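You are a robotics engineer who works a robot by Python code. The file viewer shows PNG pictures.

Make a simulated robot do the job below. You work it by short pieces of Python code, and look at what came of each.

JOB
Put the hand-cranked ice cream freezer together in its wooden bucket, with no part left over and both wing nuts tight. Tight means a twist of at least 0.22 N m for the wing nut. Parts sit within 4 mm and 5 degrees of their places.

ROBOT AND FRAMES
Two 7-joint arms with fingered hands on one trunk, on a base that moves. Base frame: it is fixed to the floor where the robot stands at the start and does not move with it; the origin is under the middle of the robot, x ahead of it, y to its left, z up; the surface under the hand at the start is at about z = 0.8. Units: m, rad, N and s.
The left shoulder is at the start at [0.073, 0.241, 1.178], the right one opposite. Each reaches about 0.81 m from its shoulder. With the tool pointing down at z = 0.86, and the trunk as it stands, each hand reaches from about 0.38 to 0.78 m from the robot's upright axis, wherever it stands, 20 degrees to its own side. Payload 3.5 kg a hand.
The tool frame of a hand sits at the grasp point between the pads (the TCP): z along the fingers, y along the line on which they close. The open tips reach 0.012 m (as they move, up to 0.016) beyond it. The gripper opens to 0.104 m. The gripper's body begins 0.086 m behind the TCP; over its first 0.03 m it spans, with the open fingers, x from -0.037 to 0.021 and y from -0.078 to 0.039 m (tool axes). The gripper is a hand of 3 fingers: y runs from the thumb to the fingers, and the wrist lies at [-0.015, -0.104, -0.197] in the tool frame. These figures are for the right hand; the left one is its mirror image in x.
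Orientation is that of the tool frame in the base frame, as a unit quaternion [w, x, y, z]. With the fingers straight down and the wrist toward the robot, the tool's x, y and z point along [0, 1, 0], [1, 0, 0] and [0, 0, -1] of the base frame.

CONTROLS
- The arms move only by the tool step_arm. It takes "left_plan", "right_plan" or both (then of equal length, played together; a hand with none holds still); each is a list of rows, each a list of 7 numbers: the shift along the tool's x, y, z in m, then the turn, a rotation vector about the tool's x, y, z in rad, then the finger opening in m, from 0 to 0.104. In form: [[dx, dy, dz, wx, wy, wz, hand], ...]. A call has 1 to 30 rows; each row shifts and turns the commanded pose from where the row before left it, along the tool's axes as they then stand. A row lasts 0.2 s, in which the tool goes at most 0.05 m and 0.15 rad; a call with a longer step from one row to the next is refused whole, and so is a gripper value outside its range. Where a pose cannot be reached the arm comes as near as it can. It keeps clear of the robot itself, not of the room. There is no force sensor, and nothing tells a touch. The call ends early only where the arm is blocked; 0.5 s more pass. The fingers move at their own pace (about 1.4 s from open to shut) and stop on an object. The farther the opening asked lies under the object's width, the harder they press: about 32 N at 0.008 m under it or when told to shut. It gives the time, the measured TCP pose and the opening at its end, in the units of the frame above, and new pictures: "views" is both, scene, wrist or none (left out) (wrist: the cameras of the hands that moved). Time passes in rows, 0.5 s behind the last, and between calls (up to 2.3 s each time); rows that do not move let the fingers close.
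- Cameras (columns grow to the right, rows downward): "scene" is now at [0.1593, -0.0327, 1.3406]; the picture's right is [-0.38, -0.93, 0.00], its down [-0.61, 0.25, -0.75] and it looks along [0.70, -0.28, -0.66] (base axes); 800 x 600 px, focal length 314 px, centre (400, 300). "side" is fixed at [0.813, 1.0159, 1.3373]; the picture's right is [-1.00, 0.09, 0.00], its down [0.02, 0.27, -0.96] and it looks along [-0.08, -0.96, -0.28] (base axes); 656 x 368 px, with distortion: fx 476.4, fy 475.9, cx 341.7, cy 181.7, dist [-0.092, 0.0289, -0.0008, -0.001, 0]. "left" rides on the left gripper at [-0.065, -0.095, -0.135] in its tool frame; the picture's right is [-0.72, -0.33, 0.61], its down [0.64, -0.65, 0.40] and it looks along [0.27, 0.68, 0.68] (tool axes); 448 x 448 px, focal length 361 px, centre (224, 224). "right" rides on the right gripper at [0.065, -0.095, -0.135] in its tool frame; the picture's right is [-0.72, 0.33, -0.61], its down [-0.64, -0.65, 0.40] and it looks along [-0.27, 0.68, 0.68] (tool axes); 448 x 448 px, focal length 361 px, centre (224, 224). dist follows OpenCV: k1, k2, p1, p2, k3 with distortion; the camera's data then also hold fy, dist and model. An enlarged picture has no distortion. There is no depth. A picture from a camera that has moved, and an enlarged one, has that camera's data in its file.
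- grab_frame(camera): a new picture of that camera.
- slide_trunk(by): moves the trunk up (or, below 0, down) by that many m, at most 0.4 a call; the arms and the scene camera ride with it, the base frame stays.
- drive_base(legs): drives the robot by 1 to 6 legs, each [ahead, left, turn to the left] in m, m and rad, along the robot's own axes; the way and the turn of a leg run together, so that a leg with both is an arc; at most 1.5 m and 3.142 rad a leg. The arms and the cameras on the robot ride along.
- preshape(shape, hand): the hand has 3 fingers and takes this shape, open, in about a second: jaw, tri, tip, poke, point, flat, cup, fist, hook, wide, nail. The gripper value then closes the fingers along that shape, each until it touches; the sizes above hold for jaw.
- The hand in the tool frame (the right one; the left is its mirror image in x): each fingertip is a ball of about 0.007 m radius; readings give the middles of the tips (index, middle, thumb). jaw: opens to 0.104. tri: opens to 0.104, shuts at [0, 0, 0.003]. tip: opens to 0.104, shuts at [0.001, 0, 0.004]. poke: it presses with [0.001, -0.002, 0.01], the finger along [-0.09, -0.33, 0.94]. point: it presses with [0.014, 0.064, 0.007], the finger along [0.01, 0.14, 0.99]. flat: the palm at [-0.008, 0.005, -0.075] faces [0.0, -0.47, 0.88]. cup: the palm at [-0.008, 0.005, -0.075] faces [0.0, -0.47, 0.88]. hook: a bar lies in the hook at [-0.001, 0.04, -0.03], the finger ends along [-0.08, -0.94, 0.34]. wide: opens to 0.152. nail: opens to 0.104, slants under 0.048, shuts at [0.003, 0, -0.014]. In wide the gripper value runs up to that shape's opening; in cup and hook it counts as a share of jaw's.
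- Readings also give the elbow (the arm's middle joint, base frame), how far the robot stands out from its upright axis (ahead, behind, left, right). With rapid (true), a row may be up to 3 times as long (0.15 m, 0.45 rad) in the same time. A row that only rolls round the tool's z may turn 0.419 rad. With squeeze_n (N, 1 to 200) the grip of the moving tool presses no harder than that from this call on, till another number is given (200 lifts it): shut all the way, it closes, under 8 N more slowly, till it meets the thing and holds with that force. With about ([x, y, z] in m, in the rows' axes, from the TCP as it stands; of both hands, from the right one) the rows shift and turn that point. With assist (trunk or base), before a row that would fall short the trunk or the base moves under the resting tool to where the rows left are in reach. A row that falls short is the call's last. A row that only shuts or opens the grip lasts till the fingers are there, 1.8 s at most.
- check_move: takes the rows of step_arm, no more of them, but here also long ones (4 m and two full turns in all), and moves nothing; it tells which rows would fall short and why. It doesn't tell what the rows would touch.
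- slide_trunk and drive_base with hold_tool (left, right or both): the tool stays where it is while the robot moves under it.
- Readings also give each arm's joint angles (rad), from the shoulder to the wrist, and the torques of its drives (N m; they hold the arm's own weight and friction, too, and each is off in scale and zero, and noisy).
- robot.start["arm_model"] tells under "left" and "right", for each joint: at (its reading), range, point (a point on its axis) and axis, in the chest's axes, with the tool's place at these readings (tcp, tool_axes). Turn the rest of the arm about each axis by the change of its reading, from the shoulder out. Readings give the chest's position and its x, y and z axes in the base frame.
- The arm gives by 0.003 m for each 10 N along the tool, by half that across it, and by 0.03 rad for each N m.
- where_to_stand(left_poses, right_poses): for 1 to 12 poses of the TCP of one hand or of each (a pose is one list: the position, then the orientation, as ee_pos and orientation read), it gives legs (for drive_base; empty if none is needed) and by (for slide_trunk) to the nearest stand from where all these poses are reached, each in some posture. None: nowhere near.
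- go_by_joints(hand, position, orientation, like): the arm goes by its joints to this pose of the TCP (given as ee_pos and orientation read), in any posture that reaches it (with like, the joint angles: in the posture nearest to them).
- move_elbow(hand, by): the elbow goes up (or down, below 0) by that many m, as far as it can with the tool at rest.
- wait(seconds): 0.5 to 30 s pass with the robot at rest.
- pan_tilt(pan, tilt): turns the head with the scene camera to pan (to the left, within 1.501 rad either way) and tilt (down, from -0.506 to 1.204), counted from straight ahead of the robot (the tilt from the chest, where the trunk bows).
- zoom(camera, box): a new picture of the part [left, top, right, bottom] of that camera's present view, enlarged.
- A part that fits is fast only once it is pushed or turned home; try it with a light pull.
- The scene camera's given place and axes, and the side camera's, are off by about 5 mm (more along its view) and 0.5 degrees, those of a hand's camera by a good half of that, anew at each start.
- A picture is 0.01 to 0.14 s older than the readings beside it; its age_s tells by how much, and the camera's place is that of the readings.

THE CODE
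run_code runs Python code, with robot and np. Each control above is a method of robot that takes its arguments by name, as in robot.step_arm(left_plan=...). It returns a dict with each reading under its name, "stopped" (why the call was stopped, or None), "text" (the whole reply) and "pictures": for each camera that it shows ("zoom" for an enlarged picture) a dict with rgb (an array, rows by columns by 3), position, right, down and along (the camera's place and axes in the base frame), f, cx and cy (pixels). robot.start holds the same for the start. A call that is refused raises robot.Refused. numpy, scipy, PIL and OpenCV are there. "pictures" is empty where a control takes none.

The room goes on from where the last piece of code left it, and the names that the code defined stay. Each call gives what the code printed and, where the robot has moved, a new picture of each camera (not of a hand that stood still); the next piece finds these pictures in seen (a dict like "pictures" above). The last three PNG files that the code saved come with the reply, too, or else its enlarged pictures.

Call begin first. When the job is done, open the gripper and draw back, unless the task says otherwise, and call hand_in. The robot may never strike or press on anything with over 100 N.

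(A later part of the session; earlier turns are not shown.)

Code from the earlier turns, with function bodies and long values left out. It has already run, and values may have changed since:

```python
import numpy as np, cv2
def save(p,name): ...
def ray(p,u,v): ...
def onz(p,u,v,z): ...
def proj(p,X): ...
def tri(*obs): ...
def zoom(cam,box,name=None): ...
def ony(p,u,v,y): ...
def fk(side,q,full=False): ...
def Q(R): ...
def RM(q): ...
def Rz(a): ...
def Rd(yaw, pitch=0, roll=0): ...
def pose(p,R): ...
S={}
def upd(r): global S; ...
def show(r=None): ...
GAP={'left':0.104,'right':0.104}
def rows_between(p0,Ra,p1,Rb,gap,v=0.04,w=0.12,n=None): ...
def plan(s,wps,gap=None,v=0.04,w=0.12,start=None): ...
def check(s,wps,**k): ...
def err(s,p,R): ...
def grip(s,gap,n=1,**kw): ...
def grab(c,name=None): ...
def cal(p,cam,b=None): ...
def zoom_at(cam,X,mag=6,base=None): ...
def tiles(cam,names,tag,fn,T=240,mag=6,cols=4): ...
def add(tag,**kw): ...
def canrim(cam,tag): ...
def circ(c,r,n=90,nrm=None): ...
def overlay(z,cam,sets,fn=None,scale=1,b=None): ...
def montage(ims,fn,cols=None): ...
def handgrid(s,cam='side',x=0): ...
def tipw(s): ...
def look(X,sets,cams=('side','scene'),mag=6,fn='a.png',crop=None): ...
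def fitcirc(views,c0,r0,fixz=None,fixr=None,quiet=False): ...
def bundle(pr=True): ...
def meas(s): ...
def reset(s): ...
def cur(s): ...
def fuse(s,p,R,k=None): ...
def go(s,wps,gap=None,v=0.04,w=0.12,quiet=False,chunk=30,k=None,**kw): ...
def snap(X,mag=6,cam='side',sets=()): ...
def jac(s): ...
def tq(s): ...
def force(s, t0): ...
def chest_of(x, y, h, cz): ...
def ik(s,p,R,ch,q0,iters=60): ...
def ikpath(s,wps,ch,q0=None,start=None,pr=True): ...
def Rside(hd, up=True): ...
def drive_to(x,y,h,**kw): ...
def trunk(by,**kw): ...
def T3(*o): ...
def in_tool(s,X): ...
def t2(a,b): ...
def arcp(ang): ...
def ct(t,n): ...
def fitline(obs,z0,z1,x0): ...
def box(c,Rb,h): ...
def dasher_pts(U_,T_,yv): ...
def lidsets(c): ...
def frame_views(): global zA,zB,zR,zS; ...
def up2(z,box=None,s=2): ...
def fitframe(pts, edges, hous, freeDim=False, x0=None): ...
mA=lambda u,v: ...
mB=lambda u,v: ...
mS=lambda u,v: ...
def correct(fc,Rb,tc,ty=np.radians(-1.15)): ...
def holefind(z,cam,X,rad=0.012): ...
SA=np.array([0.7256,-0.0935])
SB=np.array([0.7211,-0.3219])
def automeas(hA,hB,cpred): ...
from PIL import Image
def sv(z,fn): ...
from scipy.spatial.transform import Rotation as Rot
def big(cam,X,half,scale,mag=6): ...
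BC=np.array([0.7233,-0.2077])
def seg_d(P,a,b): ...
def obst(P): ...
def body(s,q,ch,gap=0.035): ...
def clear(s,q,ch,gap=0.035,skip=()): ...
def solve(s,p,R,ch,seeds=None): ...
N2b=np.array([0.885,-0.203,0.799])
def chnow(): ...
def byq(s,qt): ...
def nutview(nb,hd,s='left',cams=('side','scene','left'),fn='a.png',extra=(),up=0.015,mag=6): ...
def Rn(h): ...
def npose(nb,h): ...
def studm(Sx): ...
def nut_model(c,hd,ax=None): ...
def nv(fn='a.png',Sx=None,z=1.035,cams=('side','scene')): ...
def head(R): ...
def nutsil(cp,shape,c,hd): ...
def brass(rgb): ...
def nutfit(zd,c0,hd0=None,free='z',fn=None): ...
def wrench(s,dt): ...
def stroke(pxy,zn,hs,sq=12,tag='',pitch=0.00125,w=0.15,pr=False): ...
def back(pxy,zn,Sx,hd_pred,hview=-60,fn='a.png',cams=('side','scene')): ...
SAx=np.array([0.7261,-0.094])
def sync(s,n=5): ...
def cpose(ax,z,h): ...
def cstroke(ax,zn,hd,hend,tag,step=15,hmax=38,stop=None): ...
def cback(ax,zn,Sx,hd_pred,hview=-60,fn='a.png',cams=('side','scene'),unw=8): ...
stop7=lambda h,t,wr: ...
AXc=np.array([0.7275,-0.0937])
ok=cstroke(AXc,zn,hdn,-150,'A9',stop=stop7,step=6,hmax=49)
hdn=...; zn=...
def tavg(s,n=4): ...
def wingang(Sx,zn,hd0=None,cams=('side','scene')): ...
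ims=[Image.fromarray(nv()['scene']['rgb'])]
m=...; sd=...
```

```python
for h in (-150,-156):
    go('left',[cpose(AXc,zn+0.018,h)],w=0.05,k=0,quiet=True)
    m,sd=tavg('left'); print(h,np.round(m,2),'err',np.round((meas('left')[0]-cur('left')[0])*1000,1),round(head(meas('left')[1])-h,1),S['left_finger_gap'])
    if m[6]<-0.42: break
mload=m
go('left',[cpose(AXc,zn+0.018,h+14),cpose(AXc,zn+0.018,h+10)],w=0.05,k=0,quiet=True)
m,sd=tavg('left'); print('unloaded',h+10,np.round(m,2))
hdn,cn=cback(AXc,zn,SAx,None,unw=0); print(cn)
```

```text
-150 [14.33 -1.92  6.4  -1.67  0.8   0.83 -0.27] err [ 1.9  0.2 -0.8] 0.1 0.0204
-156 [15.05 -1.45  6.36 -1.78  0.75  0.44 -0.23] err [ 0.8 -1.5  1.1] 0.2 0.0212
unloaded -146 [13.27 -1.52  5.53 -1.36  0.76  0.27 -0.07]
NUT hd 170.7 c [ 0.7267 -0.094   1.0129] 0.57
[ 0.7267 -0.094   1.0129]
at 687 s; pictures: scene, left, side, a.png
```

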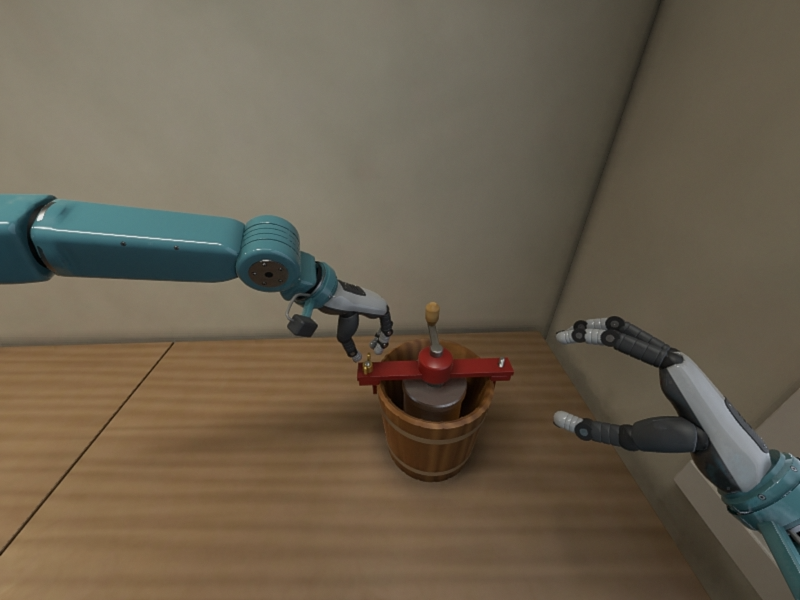

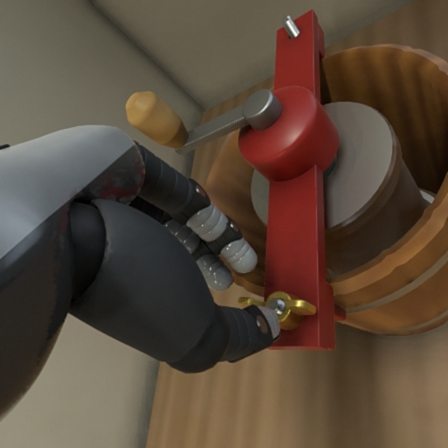

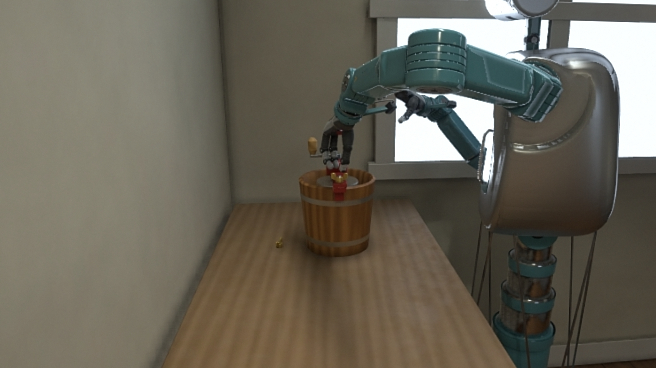

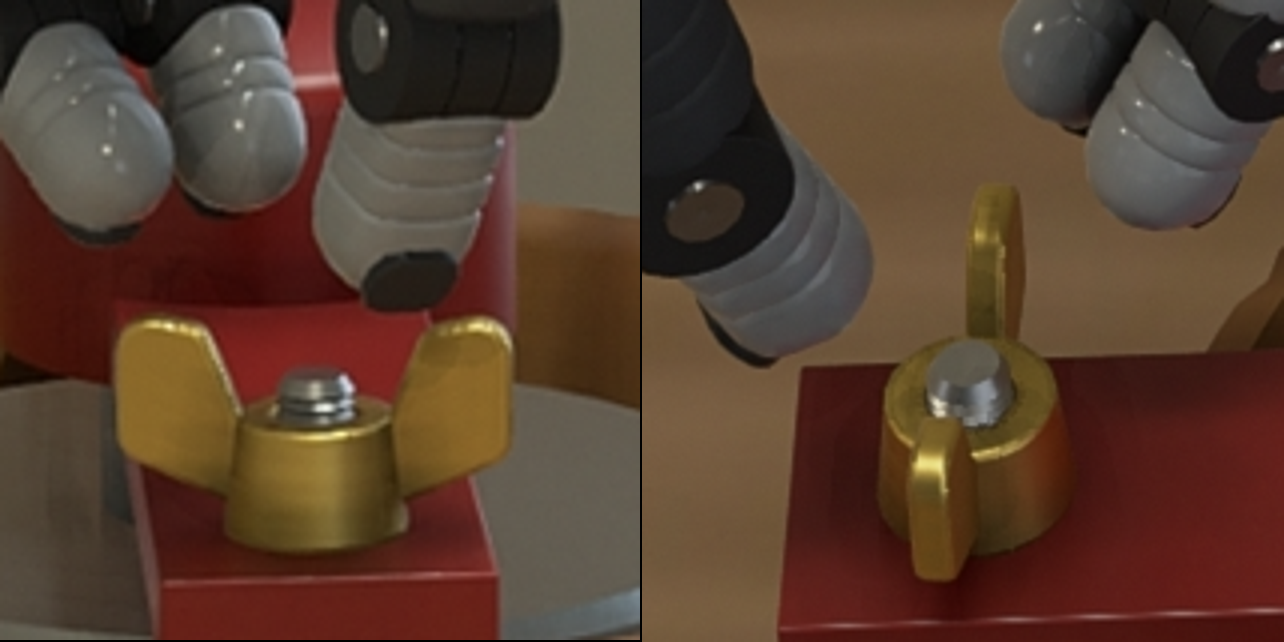

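```python
W2=np.array([0.3,0.3,0.25,0.25,0.08,0.08,0.03])
def wr4(s,dt):
    Jv,Jw=jac(s); J=np.c_[Jv,Jw]/W2[:,None]
    A=np.vstack([J,[[0,0,0,1/0.06,0,0],[0,0,0,0,1/0.06,0]]]); b=np.r_[-dt/W2,0,0]
    x=np.linalg.lstsq(A,b,rcond=None)[0]; cov=np.linalg.inv(A.T@A)
    return x,np.sqrt(np.diag(cov))
upd(robot.move_elbow(hand='left',by=-0.03)); sync('left')
def baseline(ax,z,h0,h1,step=10):
    go('left',[cpose(ax,z,h0)],v=0.01,w=0.2,k=0,quiet=True)
    H=[];T=[];Qs=[]
    for h in np.arange(h0-step,h1-1,-step):
        go('left',[cpose(ax,z,h)],w=0.08,k=0,quiet=True); m,_=tavg('left',3); H.append(h);T.append(m);Qs.append(S['left_joint angles'])
    H=np.array(H);T=np.array(T); co=[np.polyfit(H,T[:,j],2) for j in range(7)]
    f=lambda h: np.array([np.polyval(c,h) for c in co])
    print('resid',np.round(np.std(T-np.array([f(h) for h in H]),0),3)); return f,H,np.array(Qs)
fb,Hb,Qb=baseline(AXc,zn+0.036,44,-66)
print(np.round(Qb[[0,4,-1]],2)); print(wr4('left',np.zeros(7))[1])
```

```text
sync [ 0.73   -0.0946  1.0535] sd [0.3 0.5 0.7]
resid [0.13  0.123 0.063 0.064 0.013 0.027 0.01 ]
[[ 1.99  0.61 -1.94  2.    1.28 -1.77  2.36]
 [ 2.04  0.86 -1.99  2.19  1.03 -1.39  1.73]
 [ 2.05  1.09 -2.03  2.02  1.54 -0.76  0.22]]
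[0.4862 0.5904 0.6661 0.0576 0.0583 0.0532]
at 716 s; pictures: scene, left, side
```

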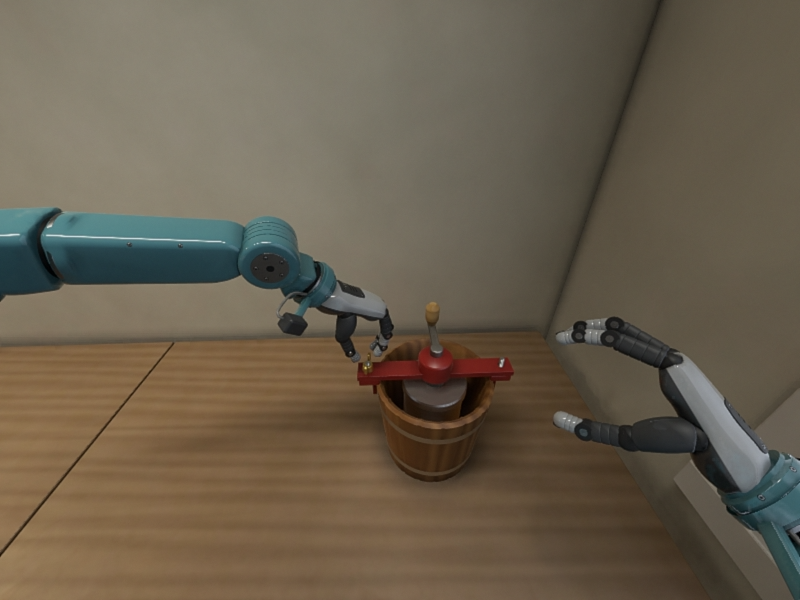

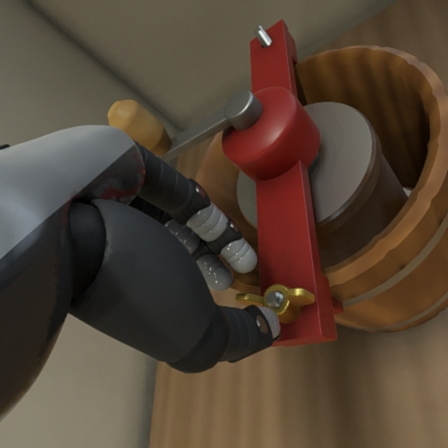

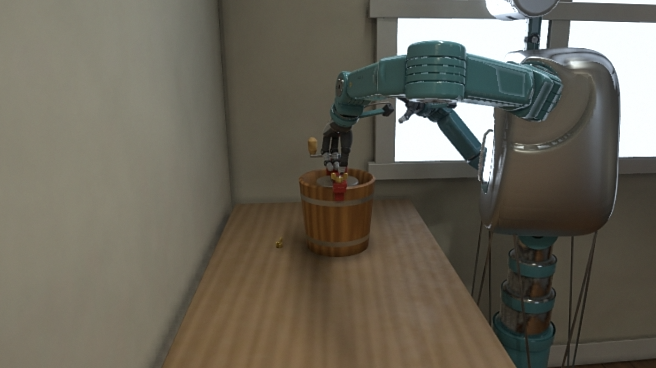

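```python
def tighten(ax,zn,h0,h1,fb,target=0.45,step=5,n=3,comply=0.00012):
    ax=np.array(ax,float)
    go('left',[cpose(ax,zn+0.036,h0)],v=0.01,w=0.2,k=0,quiet=True); t0=tq('left')
    go('left',[cpose(ax,zn+0.018,h0)],v=0.008,k=0,quiet=True)
    f=force('left',t0); print('start F',np.round(f,1),np.round(S['left_joint angles'],2))
    if f[2]>5: return ax,None
    for h in np.arange(h0-step,h1-1,-step):
        r=go('left',[cpose(ax,zn+0.018,h)],w=0.05,k=0,quiet=True); m,_=tavg('left',n); x,sd=wr4('left',m-fb(h))
        print(' h',h,'F',np.round(x[:3],1),'Mz',round(x[5],2),'dt7',round((m-fb(h))[6],2),'err',np.round((meas('left')[0]-cur('left')[0])*1000,1),round(head(meas('left')[1])-h,1),'gap',S['left_finger_gap'],r['stopped'] or '')
        if x[5]>target or r['stopped'] or np.linalg.norm(x[:3])>12: break
        if np.linalg.norm(x[:2])>1.5: ax+=np.clip(comply*x[:2],-0.0006,0.0006)
    return ax,x
ax,x=tighten(AXc,zn,44,-60,fb)
zd=nv('a.png',cams=('side','scene','left'))
```

```text
start F [-0.2 -0.1  1.1] [ 1.95  0.55 -1.96  1.92  1.33 -1.8   2.51]
 h 39 F [0.1 0.2 0.3] Mz -0.02 dt7 0.01 err [ 1.3 -0.4  0.3] 0.3 gap 0.0206 
 h 34 F [ 0.2 -0.2  0.1] Mz -0.0 dt7 -0.0 err [0.9 0.7 1.4] 0.2 gap 0.0207 
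 h 29 F [ 0.3 -2.4 -0. ] Mz 0.07 dt7 -0.12 err [0.9 0.9 1.4] 0.2 gap 0.0219 
 h 24 F [ 0.3 -2.9 -0.5] Mz 0.11 dt7 -0.16 err [ 1.5  0.8 -0.5] 0.3 gap 0.0206 
 h 19 F [ 0.2 -2.9 -1. ] Mz 0.21 dt7 -0.23 err [ 1.2  0.8 -0.2] 0.4 gap 0.0202 
 h 14 F [-0.4 -0.8 -0.4] Mz 0.23 dt7 -0.17 err [ 1.5 -0.4  0.7] 0.5 gap 0.0192 
 h 9 F [-0.7 -1.1 -1.4] Mz 0.23 dt7 -0.18 err [ 1.8 -0.2  0.7] 0.4 gap 0.0211 
 h 4 F [-1.5 -1.  -0.3] Mz 0.26 dt7 -0.21 err [ 1.4 -0.6  0.8] 0.5 gap 0.0193 
 h -1 F [-0.6 -0.7  0.2] Mz 0.31 dt7 -0.26 err [ 1.4 -0.4  0.4] 0.5 gap 0.0209 
 h -6 F [ 0.2 -1.5  0.3] Mz 0.31 dt7 -0.3 err [ 1.8 -0.5  0.1] 0.9 gap 0.0202 
 h -11 F [ 1.1 -0.8 -0.3] Mz 0.31 dt7 -0.26 err [ 1.7 -0.4  0.1] 0.9 gap 0.02 
 h -16 F [ 2.8  0.8 -0.2] Mz 0.36 dt7 -0.27 err [ 1.1 -0.6  0.4] 0.6 gap 0.02 
 h -21 F [ 0.4 -0.6 -0.6] Mz 0.34 dt7 -0.28 err [1.6 1.4 1.2] 0.6 gap 0.0228 
 h -26 F [-0.2 -1.7 -0.8] Mz 0.41 dt7 -0.38 err [0.8 1.5 1.6] 0.8 gap 0.0203 
 h -31 F [ 0.2 -1.  -0.6] Mz 0.42 dt7 -0.36 err [1.1 1.7 1.6] 1.0 gap 0.0209 
 h -36 F [1.  0.7 0. ] Mz 0.43 dt7 -0.31 err [0.6 0.6 0.2] 0.9 gap 0.0212 
 h -41 F [ 2.1  0.5 -0.4] Mz 0.47 dt7 -0.31 err [0.9 0.4 0.5] 1.1 gap 0.0199
at 753 s; pictures: scene, left, side, a.png
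```

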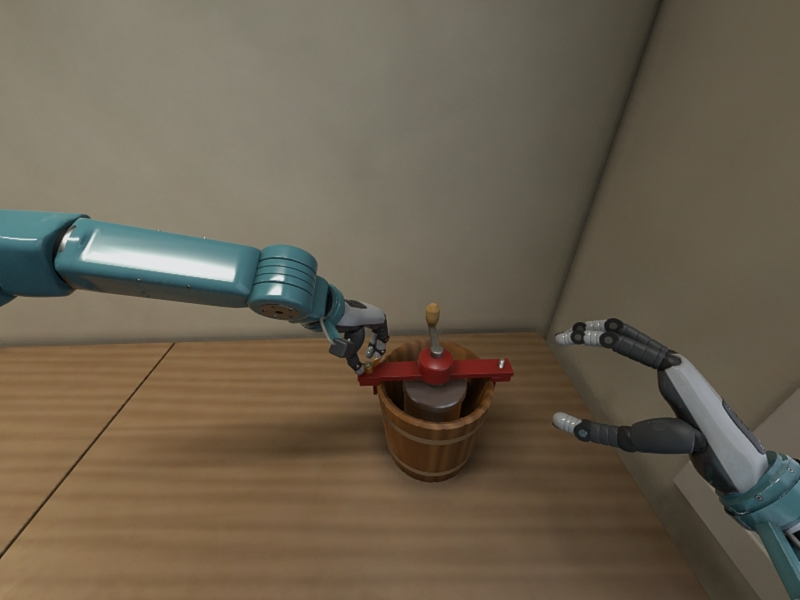

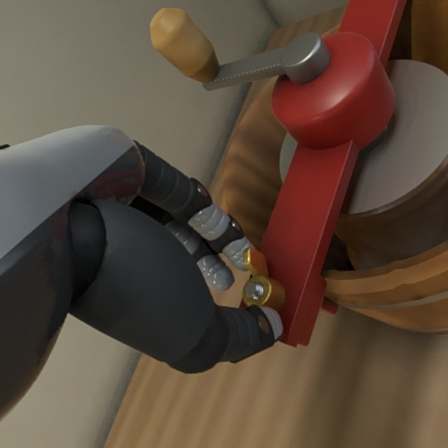

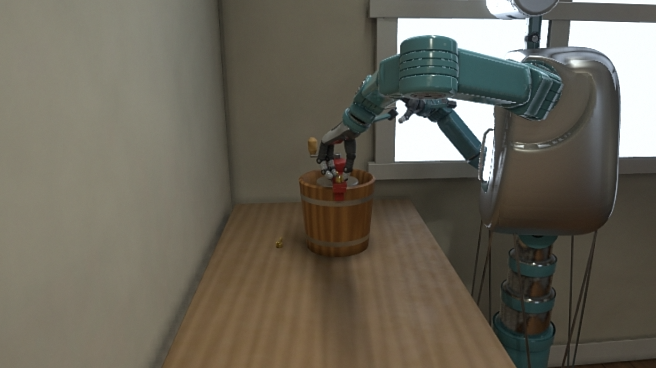

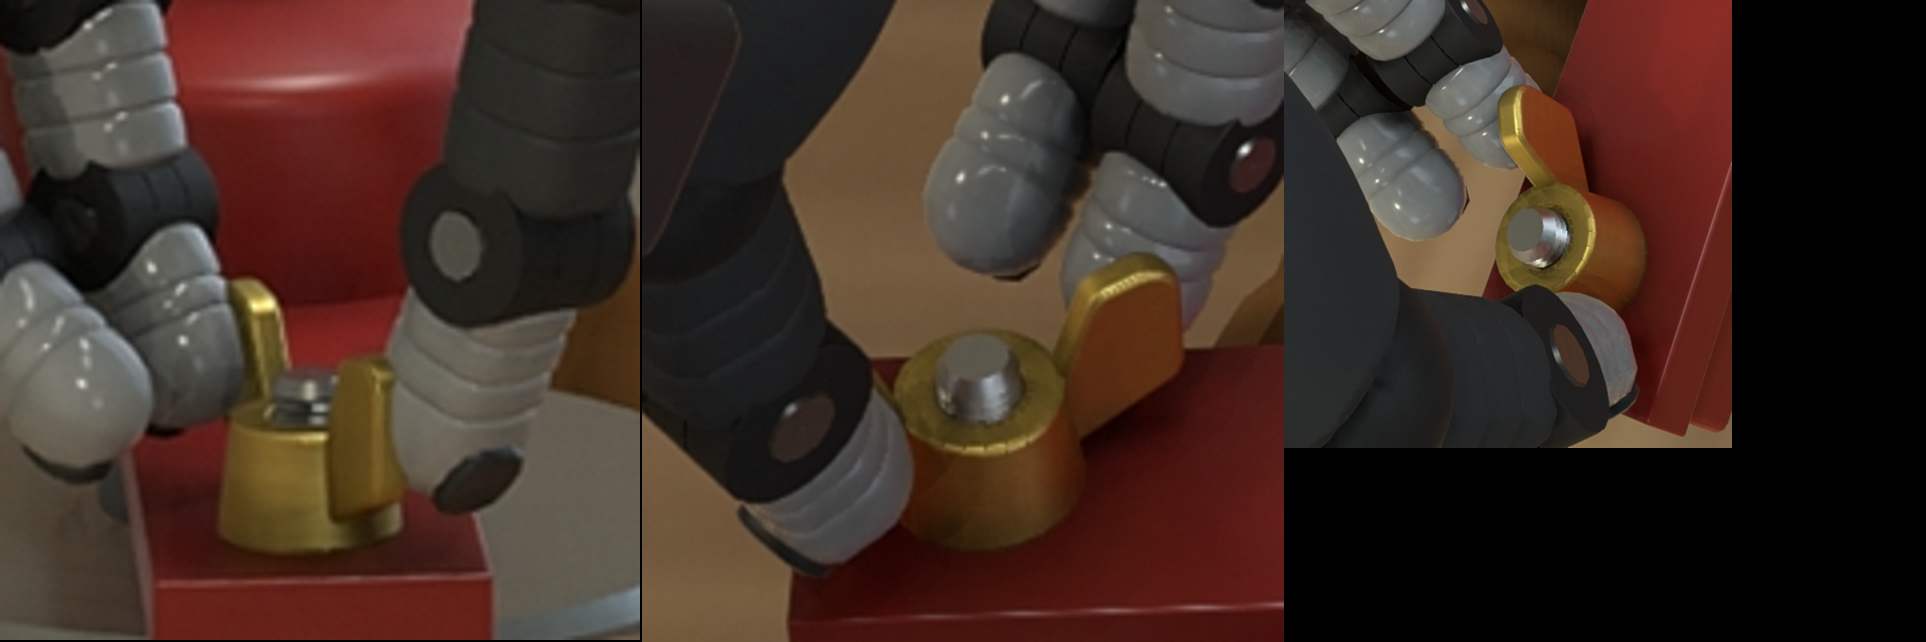

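```python
hdn,cn=cback(ax,zn,SAx,107,unw=14); hdA=hdn
p,R=cur('left')
z1=zoom_at('scene',[0.723,-0.207,0.97],mag=3.5)
pts=[circ([*BC,0.985],0.108),studm(SB),studm(SA)]
overlay(z1,'scene',pts,'b.png')
```

```text
NUT hd 110.0 c [ 0.7272 -0.0942  1.013 ] 0.48
at 754 s; pictures: scene, left, side, a.png, b.png
```

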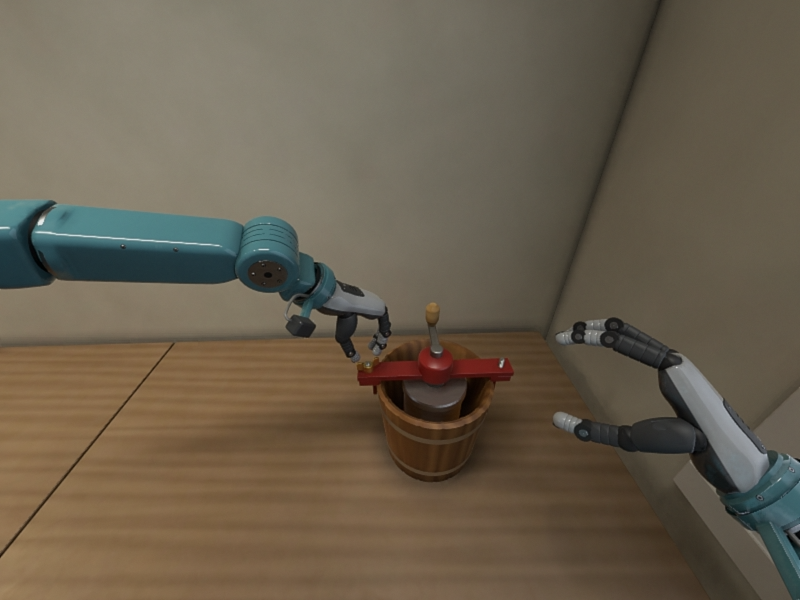

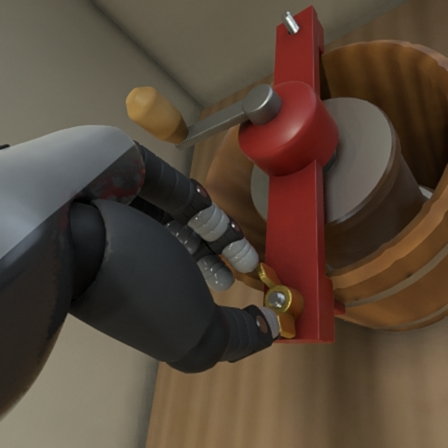

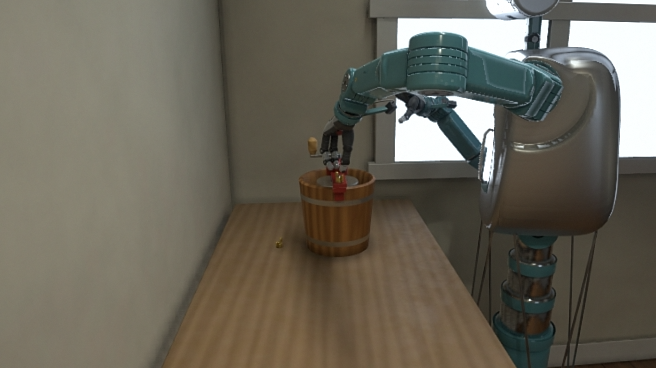

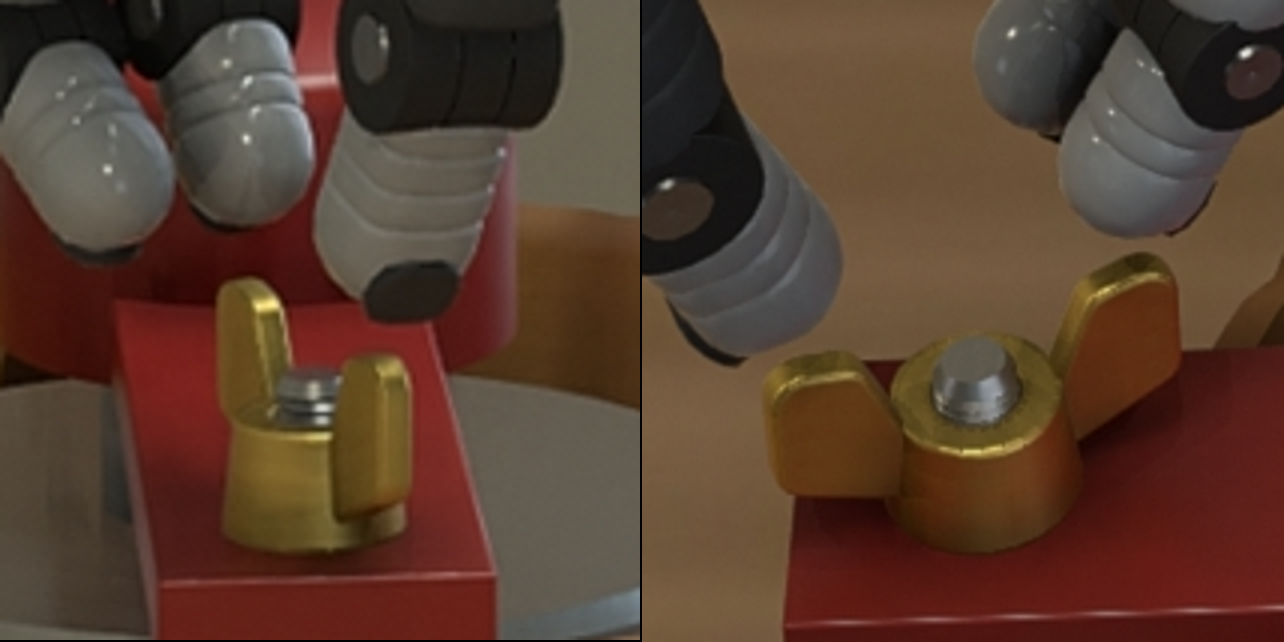

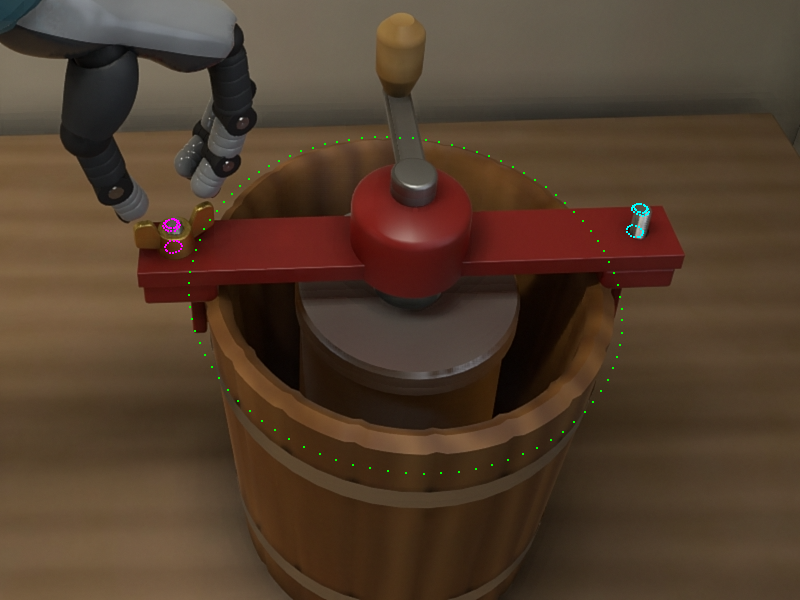

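```python
p,R=cur('left')
go('left',[(p+[0,0,0.04],R),(np.array([0.78,0.0,1.16]),Rd(-80))],v=0.03)
upd(robot.move_elbow(hand='left',by=-0.04)); reset('left')
qr=np.array(S['right_joint angles']); ql=np.array(S['left_joint angles'])
for st_ in [(0.22,-0.1,-0.55,1.19),(0.22,-0.12,-0.55,1.2),(0.22,-0.1,-0.62,1.2),(0.22,-0.08,-0.68,1.2),(0.22,-0.1,-0.62,1.18),(0.23,-0.1,-0.6,1.2)]:
    ch=chest_of(*st_); print(st_,'right',clear('right',qr,ch,0.07),'left now',np.round(ch[1]@fk('left',ql)[0]+ch[0],3),clear('left',ql,ch)[0])
    for nm,p,R in [('N2b',N2b+[0,0,0.0145],Rd(-107.5)),('N2b up',N2b+[0,0,0.07],Rd(-107.5)),('N2b up2',N2b+[0.0,0.1,0.15],Rd(-107.5))]:
        q,e,el=solve('left',p,R,ch); print('   ',nm,round(e,4),np.round(q,2),np.round(el,2),clear('left',q,ch,0.054))
```

```text
left at [ 0.7798 -0.0001  1.1607] meas-cmd mm [-1.2 -0.6  3.3] deg [ 0.  -0.5 -0.2] gap 0.0197 elb [0.5762, 0.2958, 1.308] q [2.244, 1.194, -1.916, 1.655, 2.121, -1.183, -0.571]
(0.22, -0.1, -0.55, 1.19) right [(0.08, 'wallR', 'wrist'), (0.085, 'wallR', 'fore')] left now [ 0.812 -0.082  1.088] (0.067, 'crank', 'fing')
    N2b 0.0002 [ 1.31  0.4  -1.13  0.42  1.84 -1.25 -1.53] [0.69 0.01 1.08] [(0.018, 'bar', 'fore'), (0.03, 'bar', 'fore')]
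    N2b up 0.0001 [ 1.35  0.53 -1.13  0.7   1.81 -1.29 -1.33] [0.7  0.04 1.1 ] [(0.026, 'bucket', 'knuck'), (0.032, 'bucket', 'fing')]
    N2b up2 0.0 [ 1.38  0.87 -1.08  1.05  1.87 -1.43 -1.22] [0.7  0.14 1.13] [(0.033, 'bucket', 'fing'), (0.035, 'bucket', 'fing')]
(0.22, -0.12, -0.55, 1.2) right [(0.061, 'wallR', 'wrist'), (0.066, 'wallR', 'fore')] left now [ 0.811 -0.101  1.101] (0.053, 'crank', 'fing')
    N2b 0.0001 [ 1.28  0.43 -1.13  0.42  1.85 -1.25 -1.57] [ 0.68 -0.    1.09] [(0.016, 'bar', 'fore'), (0.029, 'bar', 'fore')]
    N2b up 0.0001 [ 1.32  0.57 -1.13  0.71  1.83 -1.28 -1.36] [0.69 0.04 1.11] [(0.026, 'bucket', 'knuck'), (0.032, 'bucket', 'fing')]
    N2b up2 0.0 [ 1.34  0.9  -1.07  1.05  1.89 -1.43 -1.27] [0.69 0.13 1.14] [(0.033, 'bucket', 'fing'), (0.035, 'bucket', 'fing')]
(0.22, -0.1, -0.62, 1.2) right [(0.072, 'wallR', 'wrist'), (0.077, 'wallR', 'fore')] left now [ 0.811 -0.122  1.101] (0.034, 'crank', 'fing')
    N2b 0.0001 [ 1.23  0.56 -1.12  0.6   1.86 -1.2  -1.46] [0.7  0.03 1.08] [(0.028, 'bar', 'fore'), (0.031, 'bucket', 'knuck')]
    N2b up 0.0 [ 1.28  0.66 -1.12  0.81  1.83 -1.25 -1.3 ] [0.7  0.05 1.1 ] [(0.026, 'bucket', 'knuck'), (0.032, 'bucket', 'fing')]
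    N2b up2 0.0 [ 1.31  1.   -1.06  1.13  1.91 -1.39 -1.22] [0.7  0.15 1.14] [(0.033, 'bucket', 'fing'), (0.035, 'bucket', 'fing')]
(0.22, -0.08, -0.68, 1.2) right [(0.086, 'wallR', 'wrist'), (0.091, 'wallR', 'fore')] left now [ 0.808 -0.137  1.101] (0.021, 'crank', 'fing')
    N2b 0.0001 [ 1.2   0.64 -1.12  0.69  1.86 -1.16 -1.4 ] [0.7  0.04 1.08] [(0.031, 'bucket', 'knuck'), (0.038, 'bar', 'fore')]
    N2b up 0.0001 [ 1.26  0.73 -1.12  0.88  1.84 -1.21 -1.25] [0.71 0.06 1.1 ] [(0.026, 'bucket', 'knuck'), (0.032, 'bucket', 'fing')]
    N2b up2 0.0 [ 1.2   1.04 -0.93  1.19  1.86 -1.39 -1.17] [0.71 0.16 1.13] [(0.033, 'bucket', 'fing'), (0.035, 'bucket', 'fing')]
(0.22, -0.1, -0.62, 1.18) right [(0.07, 'wallR', 'wrist'), (0.075, 'wallR', 'fore')] left now [ 0.814 -0.125  1.074] (0.027, 'crank', 'fing')
    N2b 0.0001 [ 1.24  0.64 -1.12  0.77  1.84 -1.2  -1.36] [0.7  0.05 1.07] [(0.031, 'bucket', 'knuck'), (0.036, 'bar', 'fore')]
    N2b up 0.0001 [ 1.31  0.71 -1.11  0.92  1.82 -1.26 -1.23] [0.71 0.06 1.09] [(0.026, 'bucket', 'knuck'), (0.032, 'bucket', 'fing')]
    N2b up2 0.0 [ 1.43  1.05 -1.2   1.18  1.99 -1.37 -1.2 ] [0.7  0.15 1.14] [(0.033, 'bucket', 'fing'), (0.035, 'bucket', 'fing')]
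(0.23, -0.1, -0.6, 1.2) right [(0.075, 'wallR', 'wrist'), (0.08, 'wallR', 'fore')] left now [ 0.821 -0.11   1.101] (0.049, 'crank', 'fing')
    N2b 0.0001 [ 1.22  0.57 -1.13  0.68  1.85 -1.18 -1.41] [0.7  0.04 1.08] [(0.031, 'bucket', 'knuck'), (0.035, 'bar', 'fore')]
    N2b up 0.0001 [ 1.28  0.66 -1.13  0.87  1.82 -1.23 -1.26] [0.71 0.06 1.1 ] [(0.026, 'bucket', 'knuck'), (0.032, 'bucket', 'fing')]
    N2b up2 0.0 [ 1.24  0.97 -0.95  1.18  1.84 -1.41 -1.18] [0.7  0.15 1.13] [(0.033, 'bucket', 'fing'), (0.035, 'bucket', 'fing')]
at 758 s; pictures: scene, left, side
```

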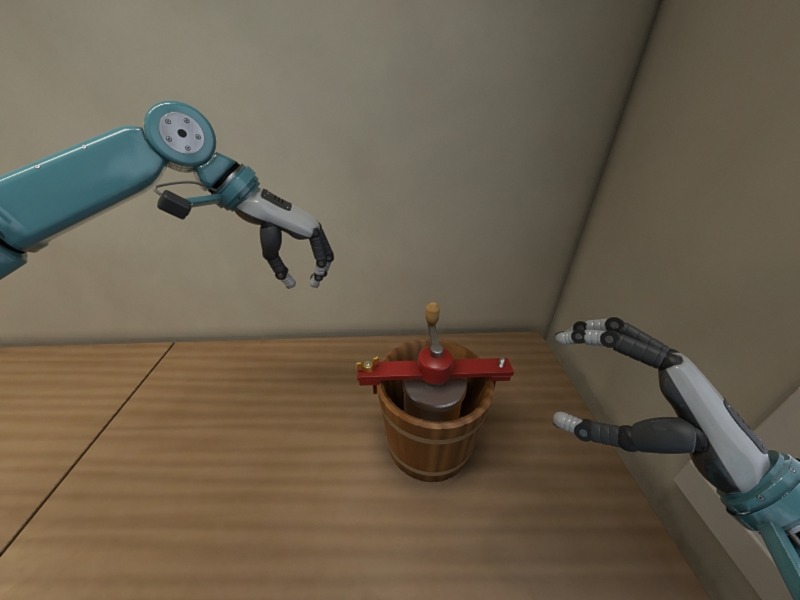

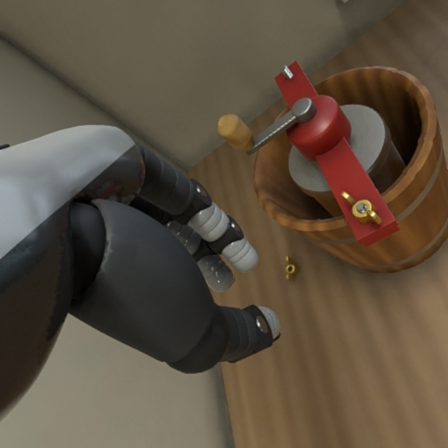

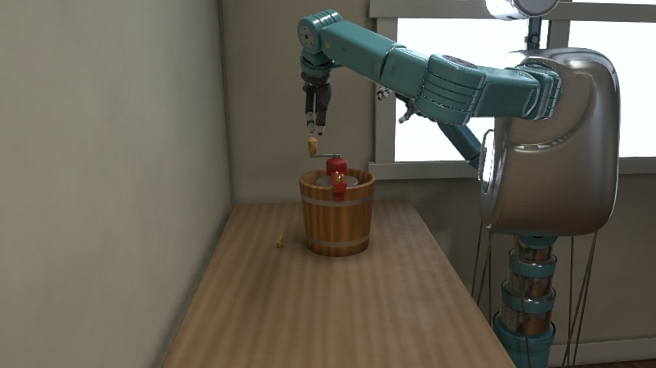

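```python
_obst=obst
def obst(P):
    P=np.atleast_2d(P); d=_obst(P); d['nutA']=seg_d(P,[0.7265,-0.094,1.02],[0.7265,-0.094,1.0201])-0.024; return d
go('left',[(np.array([0.84,0.04,1.14]),Rd(-95))],v=0.03)
r=drive_to(0.218,-0.085,-0.68,hold_tool='left'); print(r['stopped'],S['robot x, y, heading'],S['left_ee_pos'])
trunk(-0.043,hold_tool='left'); print(S['chest position'],S['left_ee_pos'],S['left_elbow'],S['left_joint angles'],S['right_ee_pos'],S['right_elbow'],clear('right',S['right_joint angles'],chnow(),0.07))
upd(robot.pan_tilt(pan=0.5,tilt=0.55))
```

```text
left at [0.8402 0.04   1.1388] meas-cmd mm [ 0.5  0.  -2.4] deg [-0.4  0.4 -0. ] gap 0.0197 elb [0.6156, 0.2505, 1.2633] q [1.749, 1.044, -1.365, 1.138, 2.08, -1.541, -1.072]
drive took 3.4
None [0.2169, -0.0851, -0.683] [0.8413, 0.0393, 1.1378]
[0.2529, -0.1132, 1.2017] [0.8413, 0.0391, 1.1382] [0.6436, 0.2625, 1.2128] [1.784, 1.496, -1.19, 1.445, 2.065, -1.651, -0.89] [0.5057, -0.3785, 1.1202] [0.0671, -0.4636, 0.9416] [(0.086, 'wallR', 'fore'), (0.087, 'wallR', 'fore')]
at 765 s; pictures: scene, right, left, side
```

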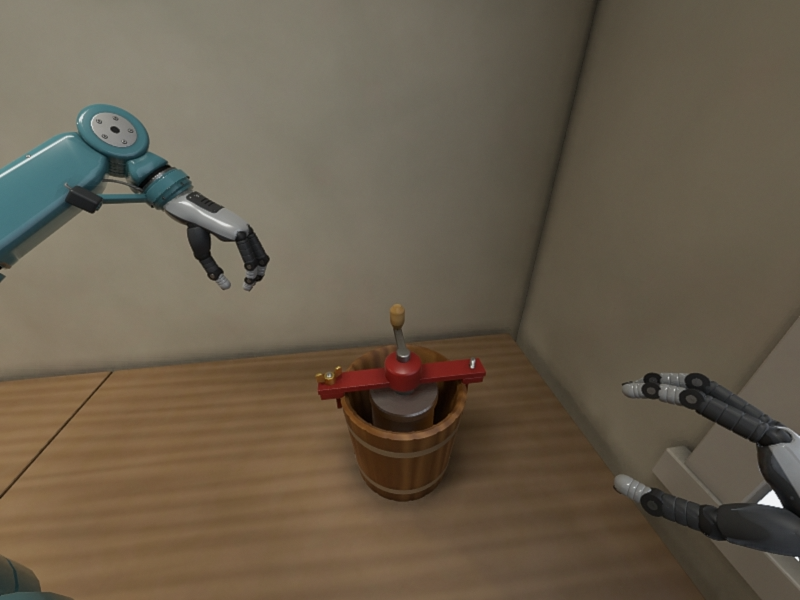

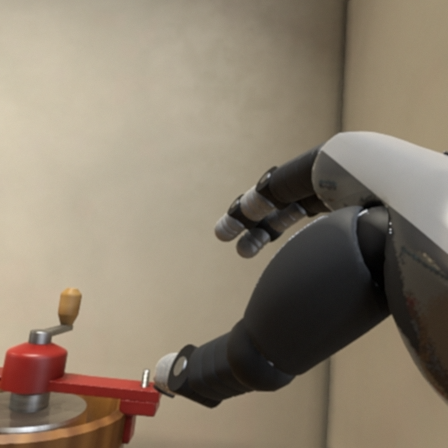

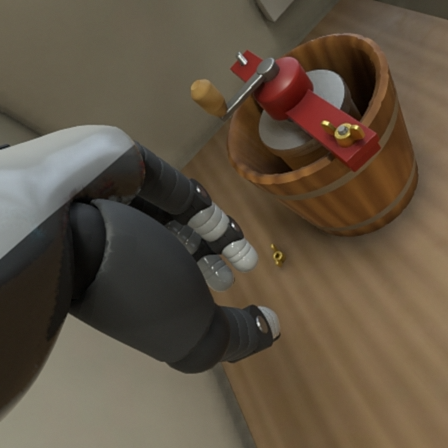

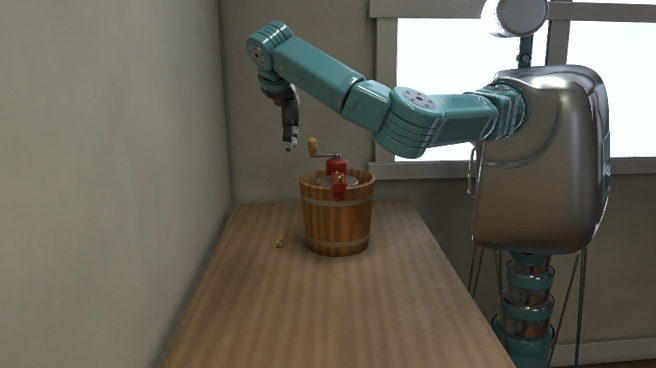

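```python
upd(robot.preshape(shape='tip',hand='left')); GAP['left']=0.104
grip('left',0.054,n=1,squeeze_n=10); sync('left',3)
R2=Rd(-107.5)
def pathclear(s,wps,gap=0.054,n=6):
    q=np.array(S[s+'_joint angles']); p,R=cur(s); ch=chnow()
    for p1,R1 in wps:
        rv=Rot.from_matrix(R.T@R1).as_rotvec(); worst=[]; em=0
        for i in range(1,n+1):
            q,e,el=ik(s,p+(np.array(p1)-p)*i/n,R@Rot.from_rotvec(rv*i/n).as_matrix(),ch,q); worst+=clear(s,q,ch,gap); em=max(em,e)
        p,R=np.array(p1),R1; print(np.round(p,3),'ikerr',round(em,4),'elb',np.round(el,3),sorted(worst)[:3])
wps=[(np.array([0.895,-0.03,1.0]),R2),(np.array([0.90,-0.13,0.90]),R2),(N2b+[0.002,0,0.05],R2)]
pathclear('left',wps+[(N2b+[0.002,0,0.014],R2)])
_=check('left',wps+[(N2b+[0.002,0,0.014],R2)])
```

```text
left gap 0.0545 tips [[0.0005, 0.0338, 0.0037], [0.0094, -0.004, -0.047], [0.0006, -0.0355, 0.0024]] pos [0.8415, 0.0391, 1.1378]
sync [0.8414 0.0391 1.1378] sd [0.7 0.  1.2]
[ 0.895 -0.03   1.   ] ikerr 0.0001 elb [0.692 0.193 1.185] [(0.085, 'wallB', 'wrist'), (0.086, 'bucket', 'fing'), (0.097, 'bucket', 'fing')]
[ 0.9  -0.13  0.9 ] ikerr 0.0001 elb [0.713 0.114 1.144] [(0.043, 'bucket', 'fing'), (0.044, 'bucket', 'fing'), (0.044, 'bucket', 'knuck')]
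[ 0.887 -0.203  0.849] ikerr 0.0001 elb [0.711 0.048 1.117] [(0.03, 'bucket', 'knuck'), (0.03, 'bucket', 'knuck'), (0.031, 'bucket', 'knuck')]
[ 0.887 -0.203  0.813] ikerr 0.0001 elb [0.704 0.026 1.099] [(0.03, 'bucket', 'knuck'), (0.031, 'bucket', 'knuck'), (0.031, 'bucket', 'knuck')]
every row is in reach
left fingertips at the last pose, as now bent (base frame): [[0.876, -0.235, 0.809], [0.896, -0.202, 0.86], [0.897, -0.169, 0.81]]
at 769 s; pictures: scene, left, side
```

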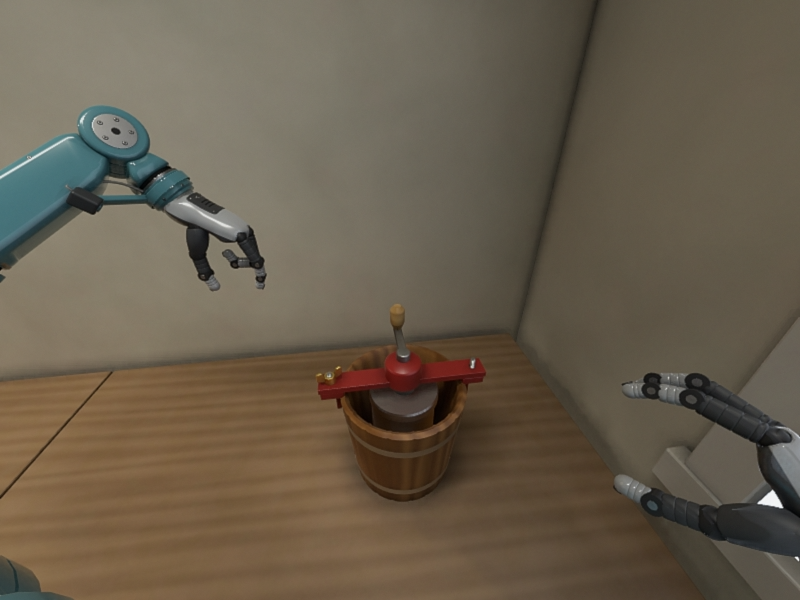

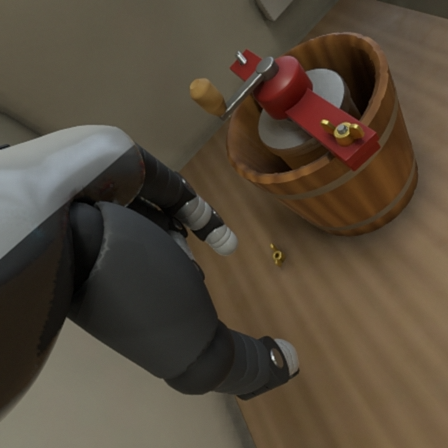

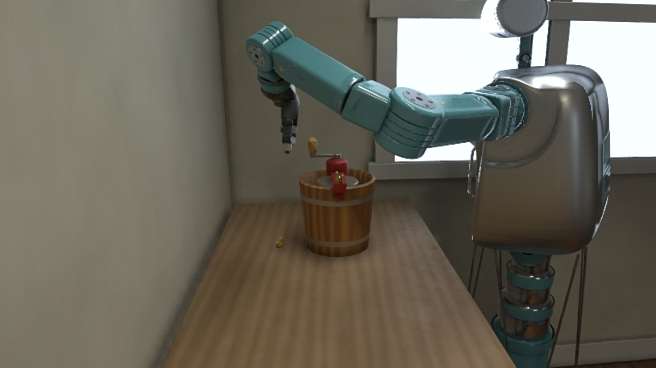

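```python
go('left',wps[:2],v=0.025); print(clear('left',S['left_joint angles'],chnow(),0.054))
go('left',wps[2:],v=0.015); print(clear('left',S['left_joint angles'],chnow(),0.054))
zs=nutview(N2b,72.5,cams=('side','left'),up=0.025)
```

```text
left at [ 0.8995 -0.1298  0.9   ] meas-cmd mm [-2.2  0.8  0. ] deg [0.  0.1 0.1] gap 0.0546 elb [0.7102, 0.1126, 1.143] q [1.382, 0.923, -1.363, 0.922, 2.087, -1.232, -1.368]
[(0.042, 'bucket', 'fing'), (0.044, 'bucket', 'knuck')]
left at [ 0.8869 -0.2028  0.8491] meas-cmd mm [-0.4  1.1  0.6] deg [0.  0.1 0.1] gap 0.0546 elb [0.709, 0.048, 1.115] q [1.321, 0.695, -1.349, 0.735, 2.047, -1.145, -1.382]
[(0.03, 'bucket', 'knuck'), (0.037, 'bucket', 'fing')]
at 774 s; pictures: scene, left, side, a.png
```

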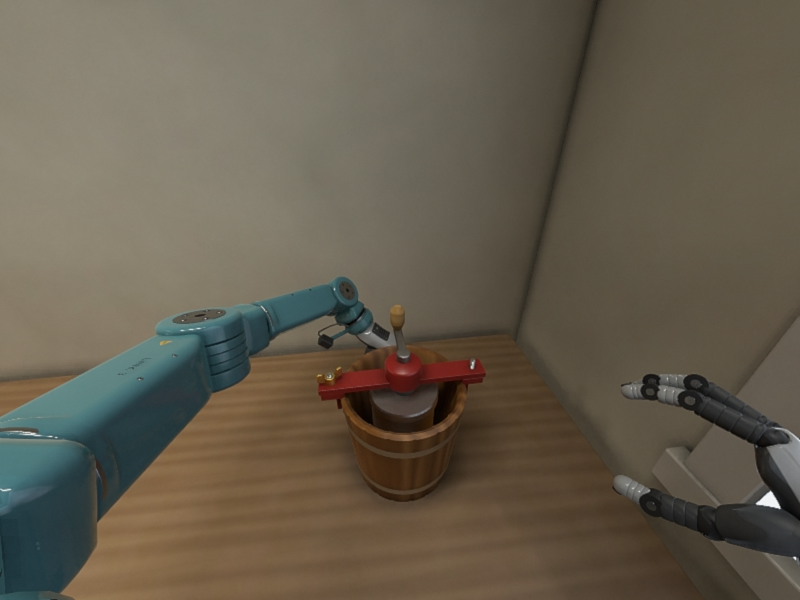

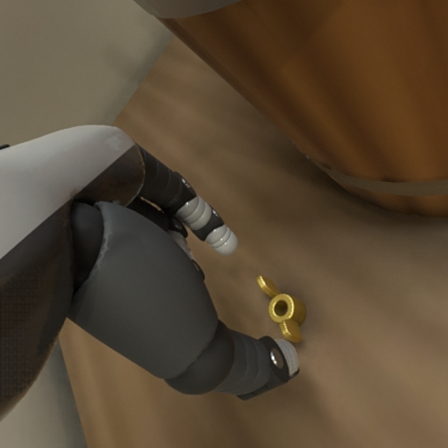

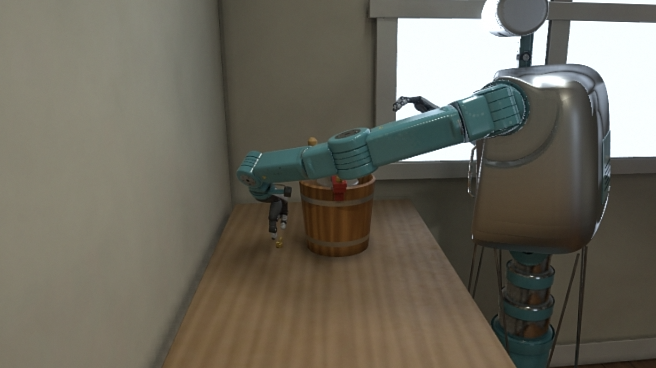

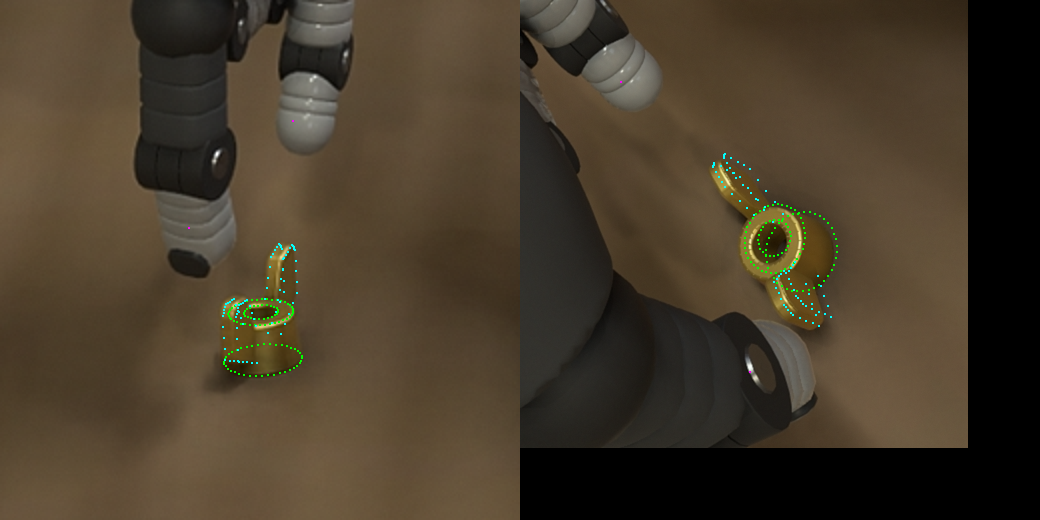

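```python
zl=zoom_at('left',N2b+[0,0,0.012],mag=3.5); zl['cam']='left'
hd2,c2_,s_=nutfit({'side':big('side',N2b+[0,0,0.012],80,4),'left':zl},N2b,72.5,fn='b.png'); print(hd2,c2_,s_)
p,R=cur('left')
go('left',[(np.array([0.8865,-0.2025,0.835]),R),(np.array([0.8865,-0.2025,0.8165]),R)],v=0.006,k=0)
print(meas('left')[0],S['left_fingertips'])
def nv2(X,fn='a.png',sets=None):
    a=big('side',X,107,3); b=zoom_at('left',X,mag=2.3); b['cam']='left'
    sets=sets if sets is not None else [np.array(tipw('left'))]
    montage([overlay(a,'side',sets),overlay(b,'left',sets,scale=1.43)],fn); return {'side':a,'left':b}
zs=nv2(N2b+[0,0,0.012])
```

```text
72.57990991325525 [ 0.8858 -0.2028  0.7991] 0.6653409049432532
left at [ 0.8865 -0.2025  0.8165] meas-cmd mm [-0.4  1.2  1.1] deg [-0.1  0.1  0.1] gap 0.0546 elb [0.7032, 0.0306, 1.1017] q [1.295, 0.628, -1.391, 0.604, 2.117, -1.124, -1.487]
[ 0.8861 -0.2013  0.8176] [[0.0005, 0.0338, 0.0037], [0.0094, -0.004, -0.047], [0.0006, -0.0355, 0.0024]]
at 775 s; pictures: scene, left, side, b.png, a.png
```

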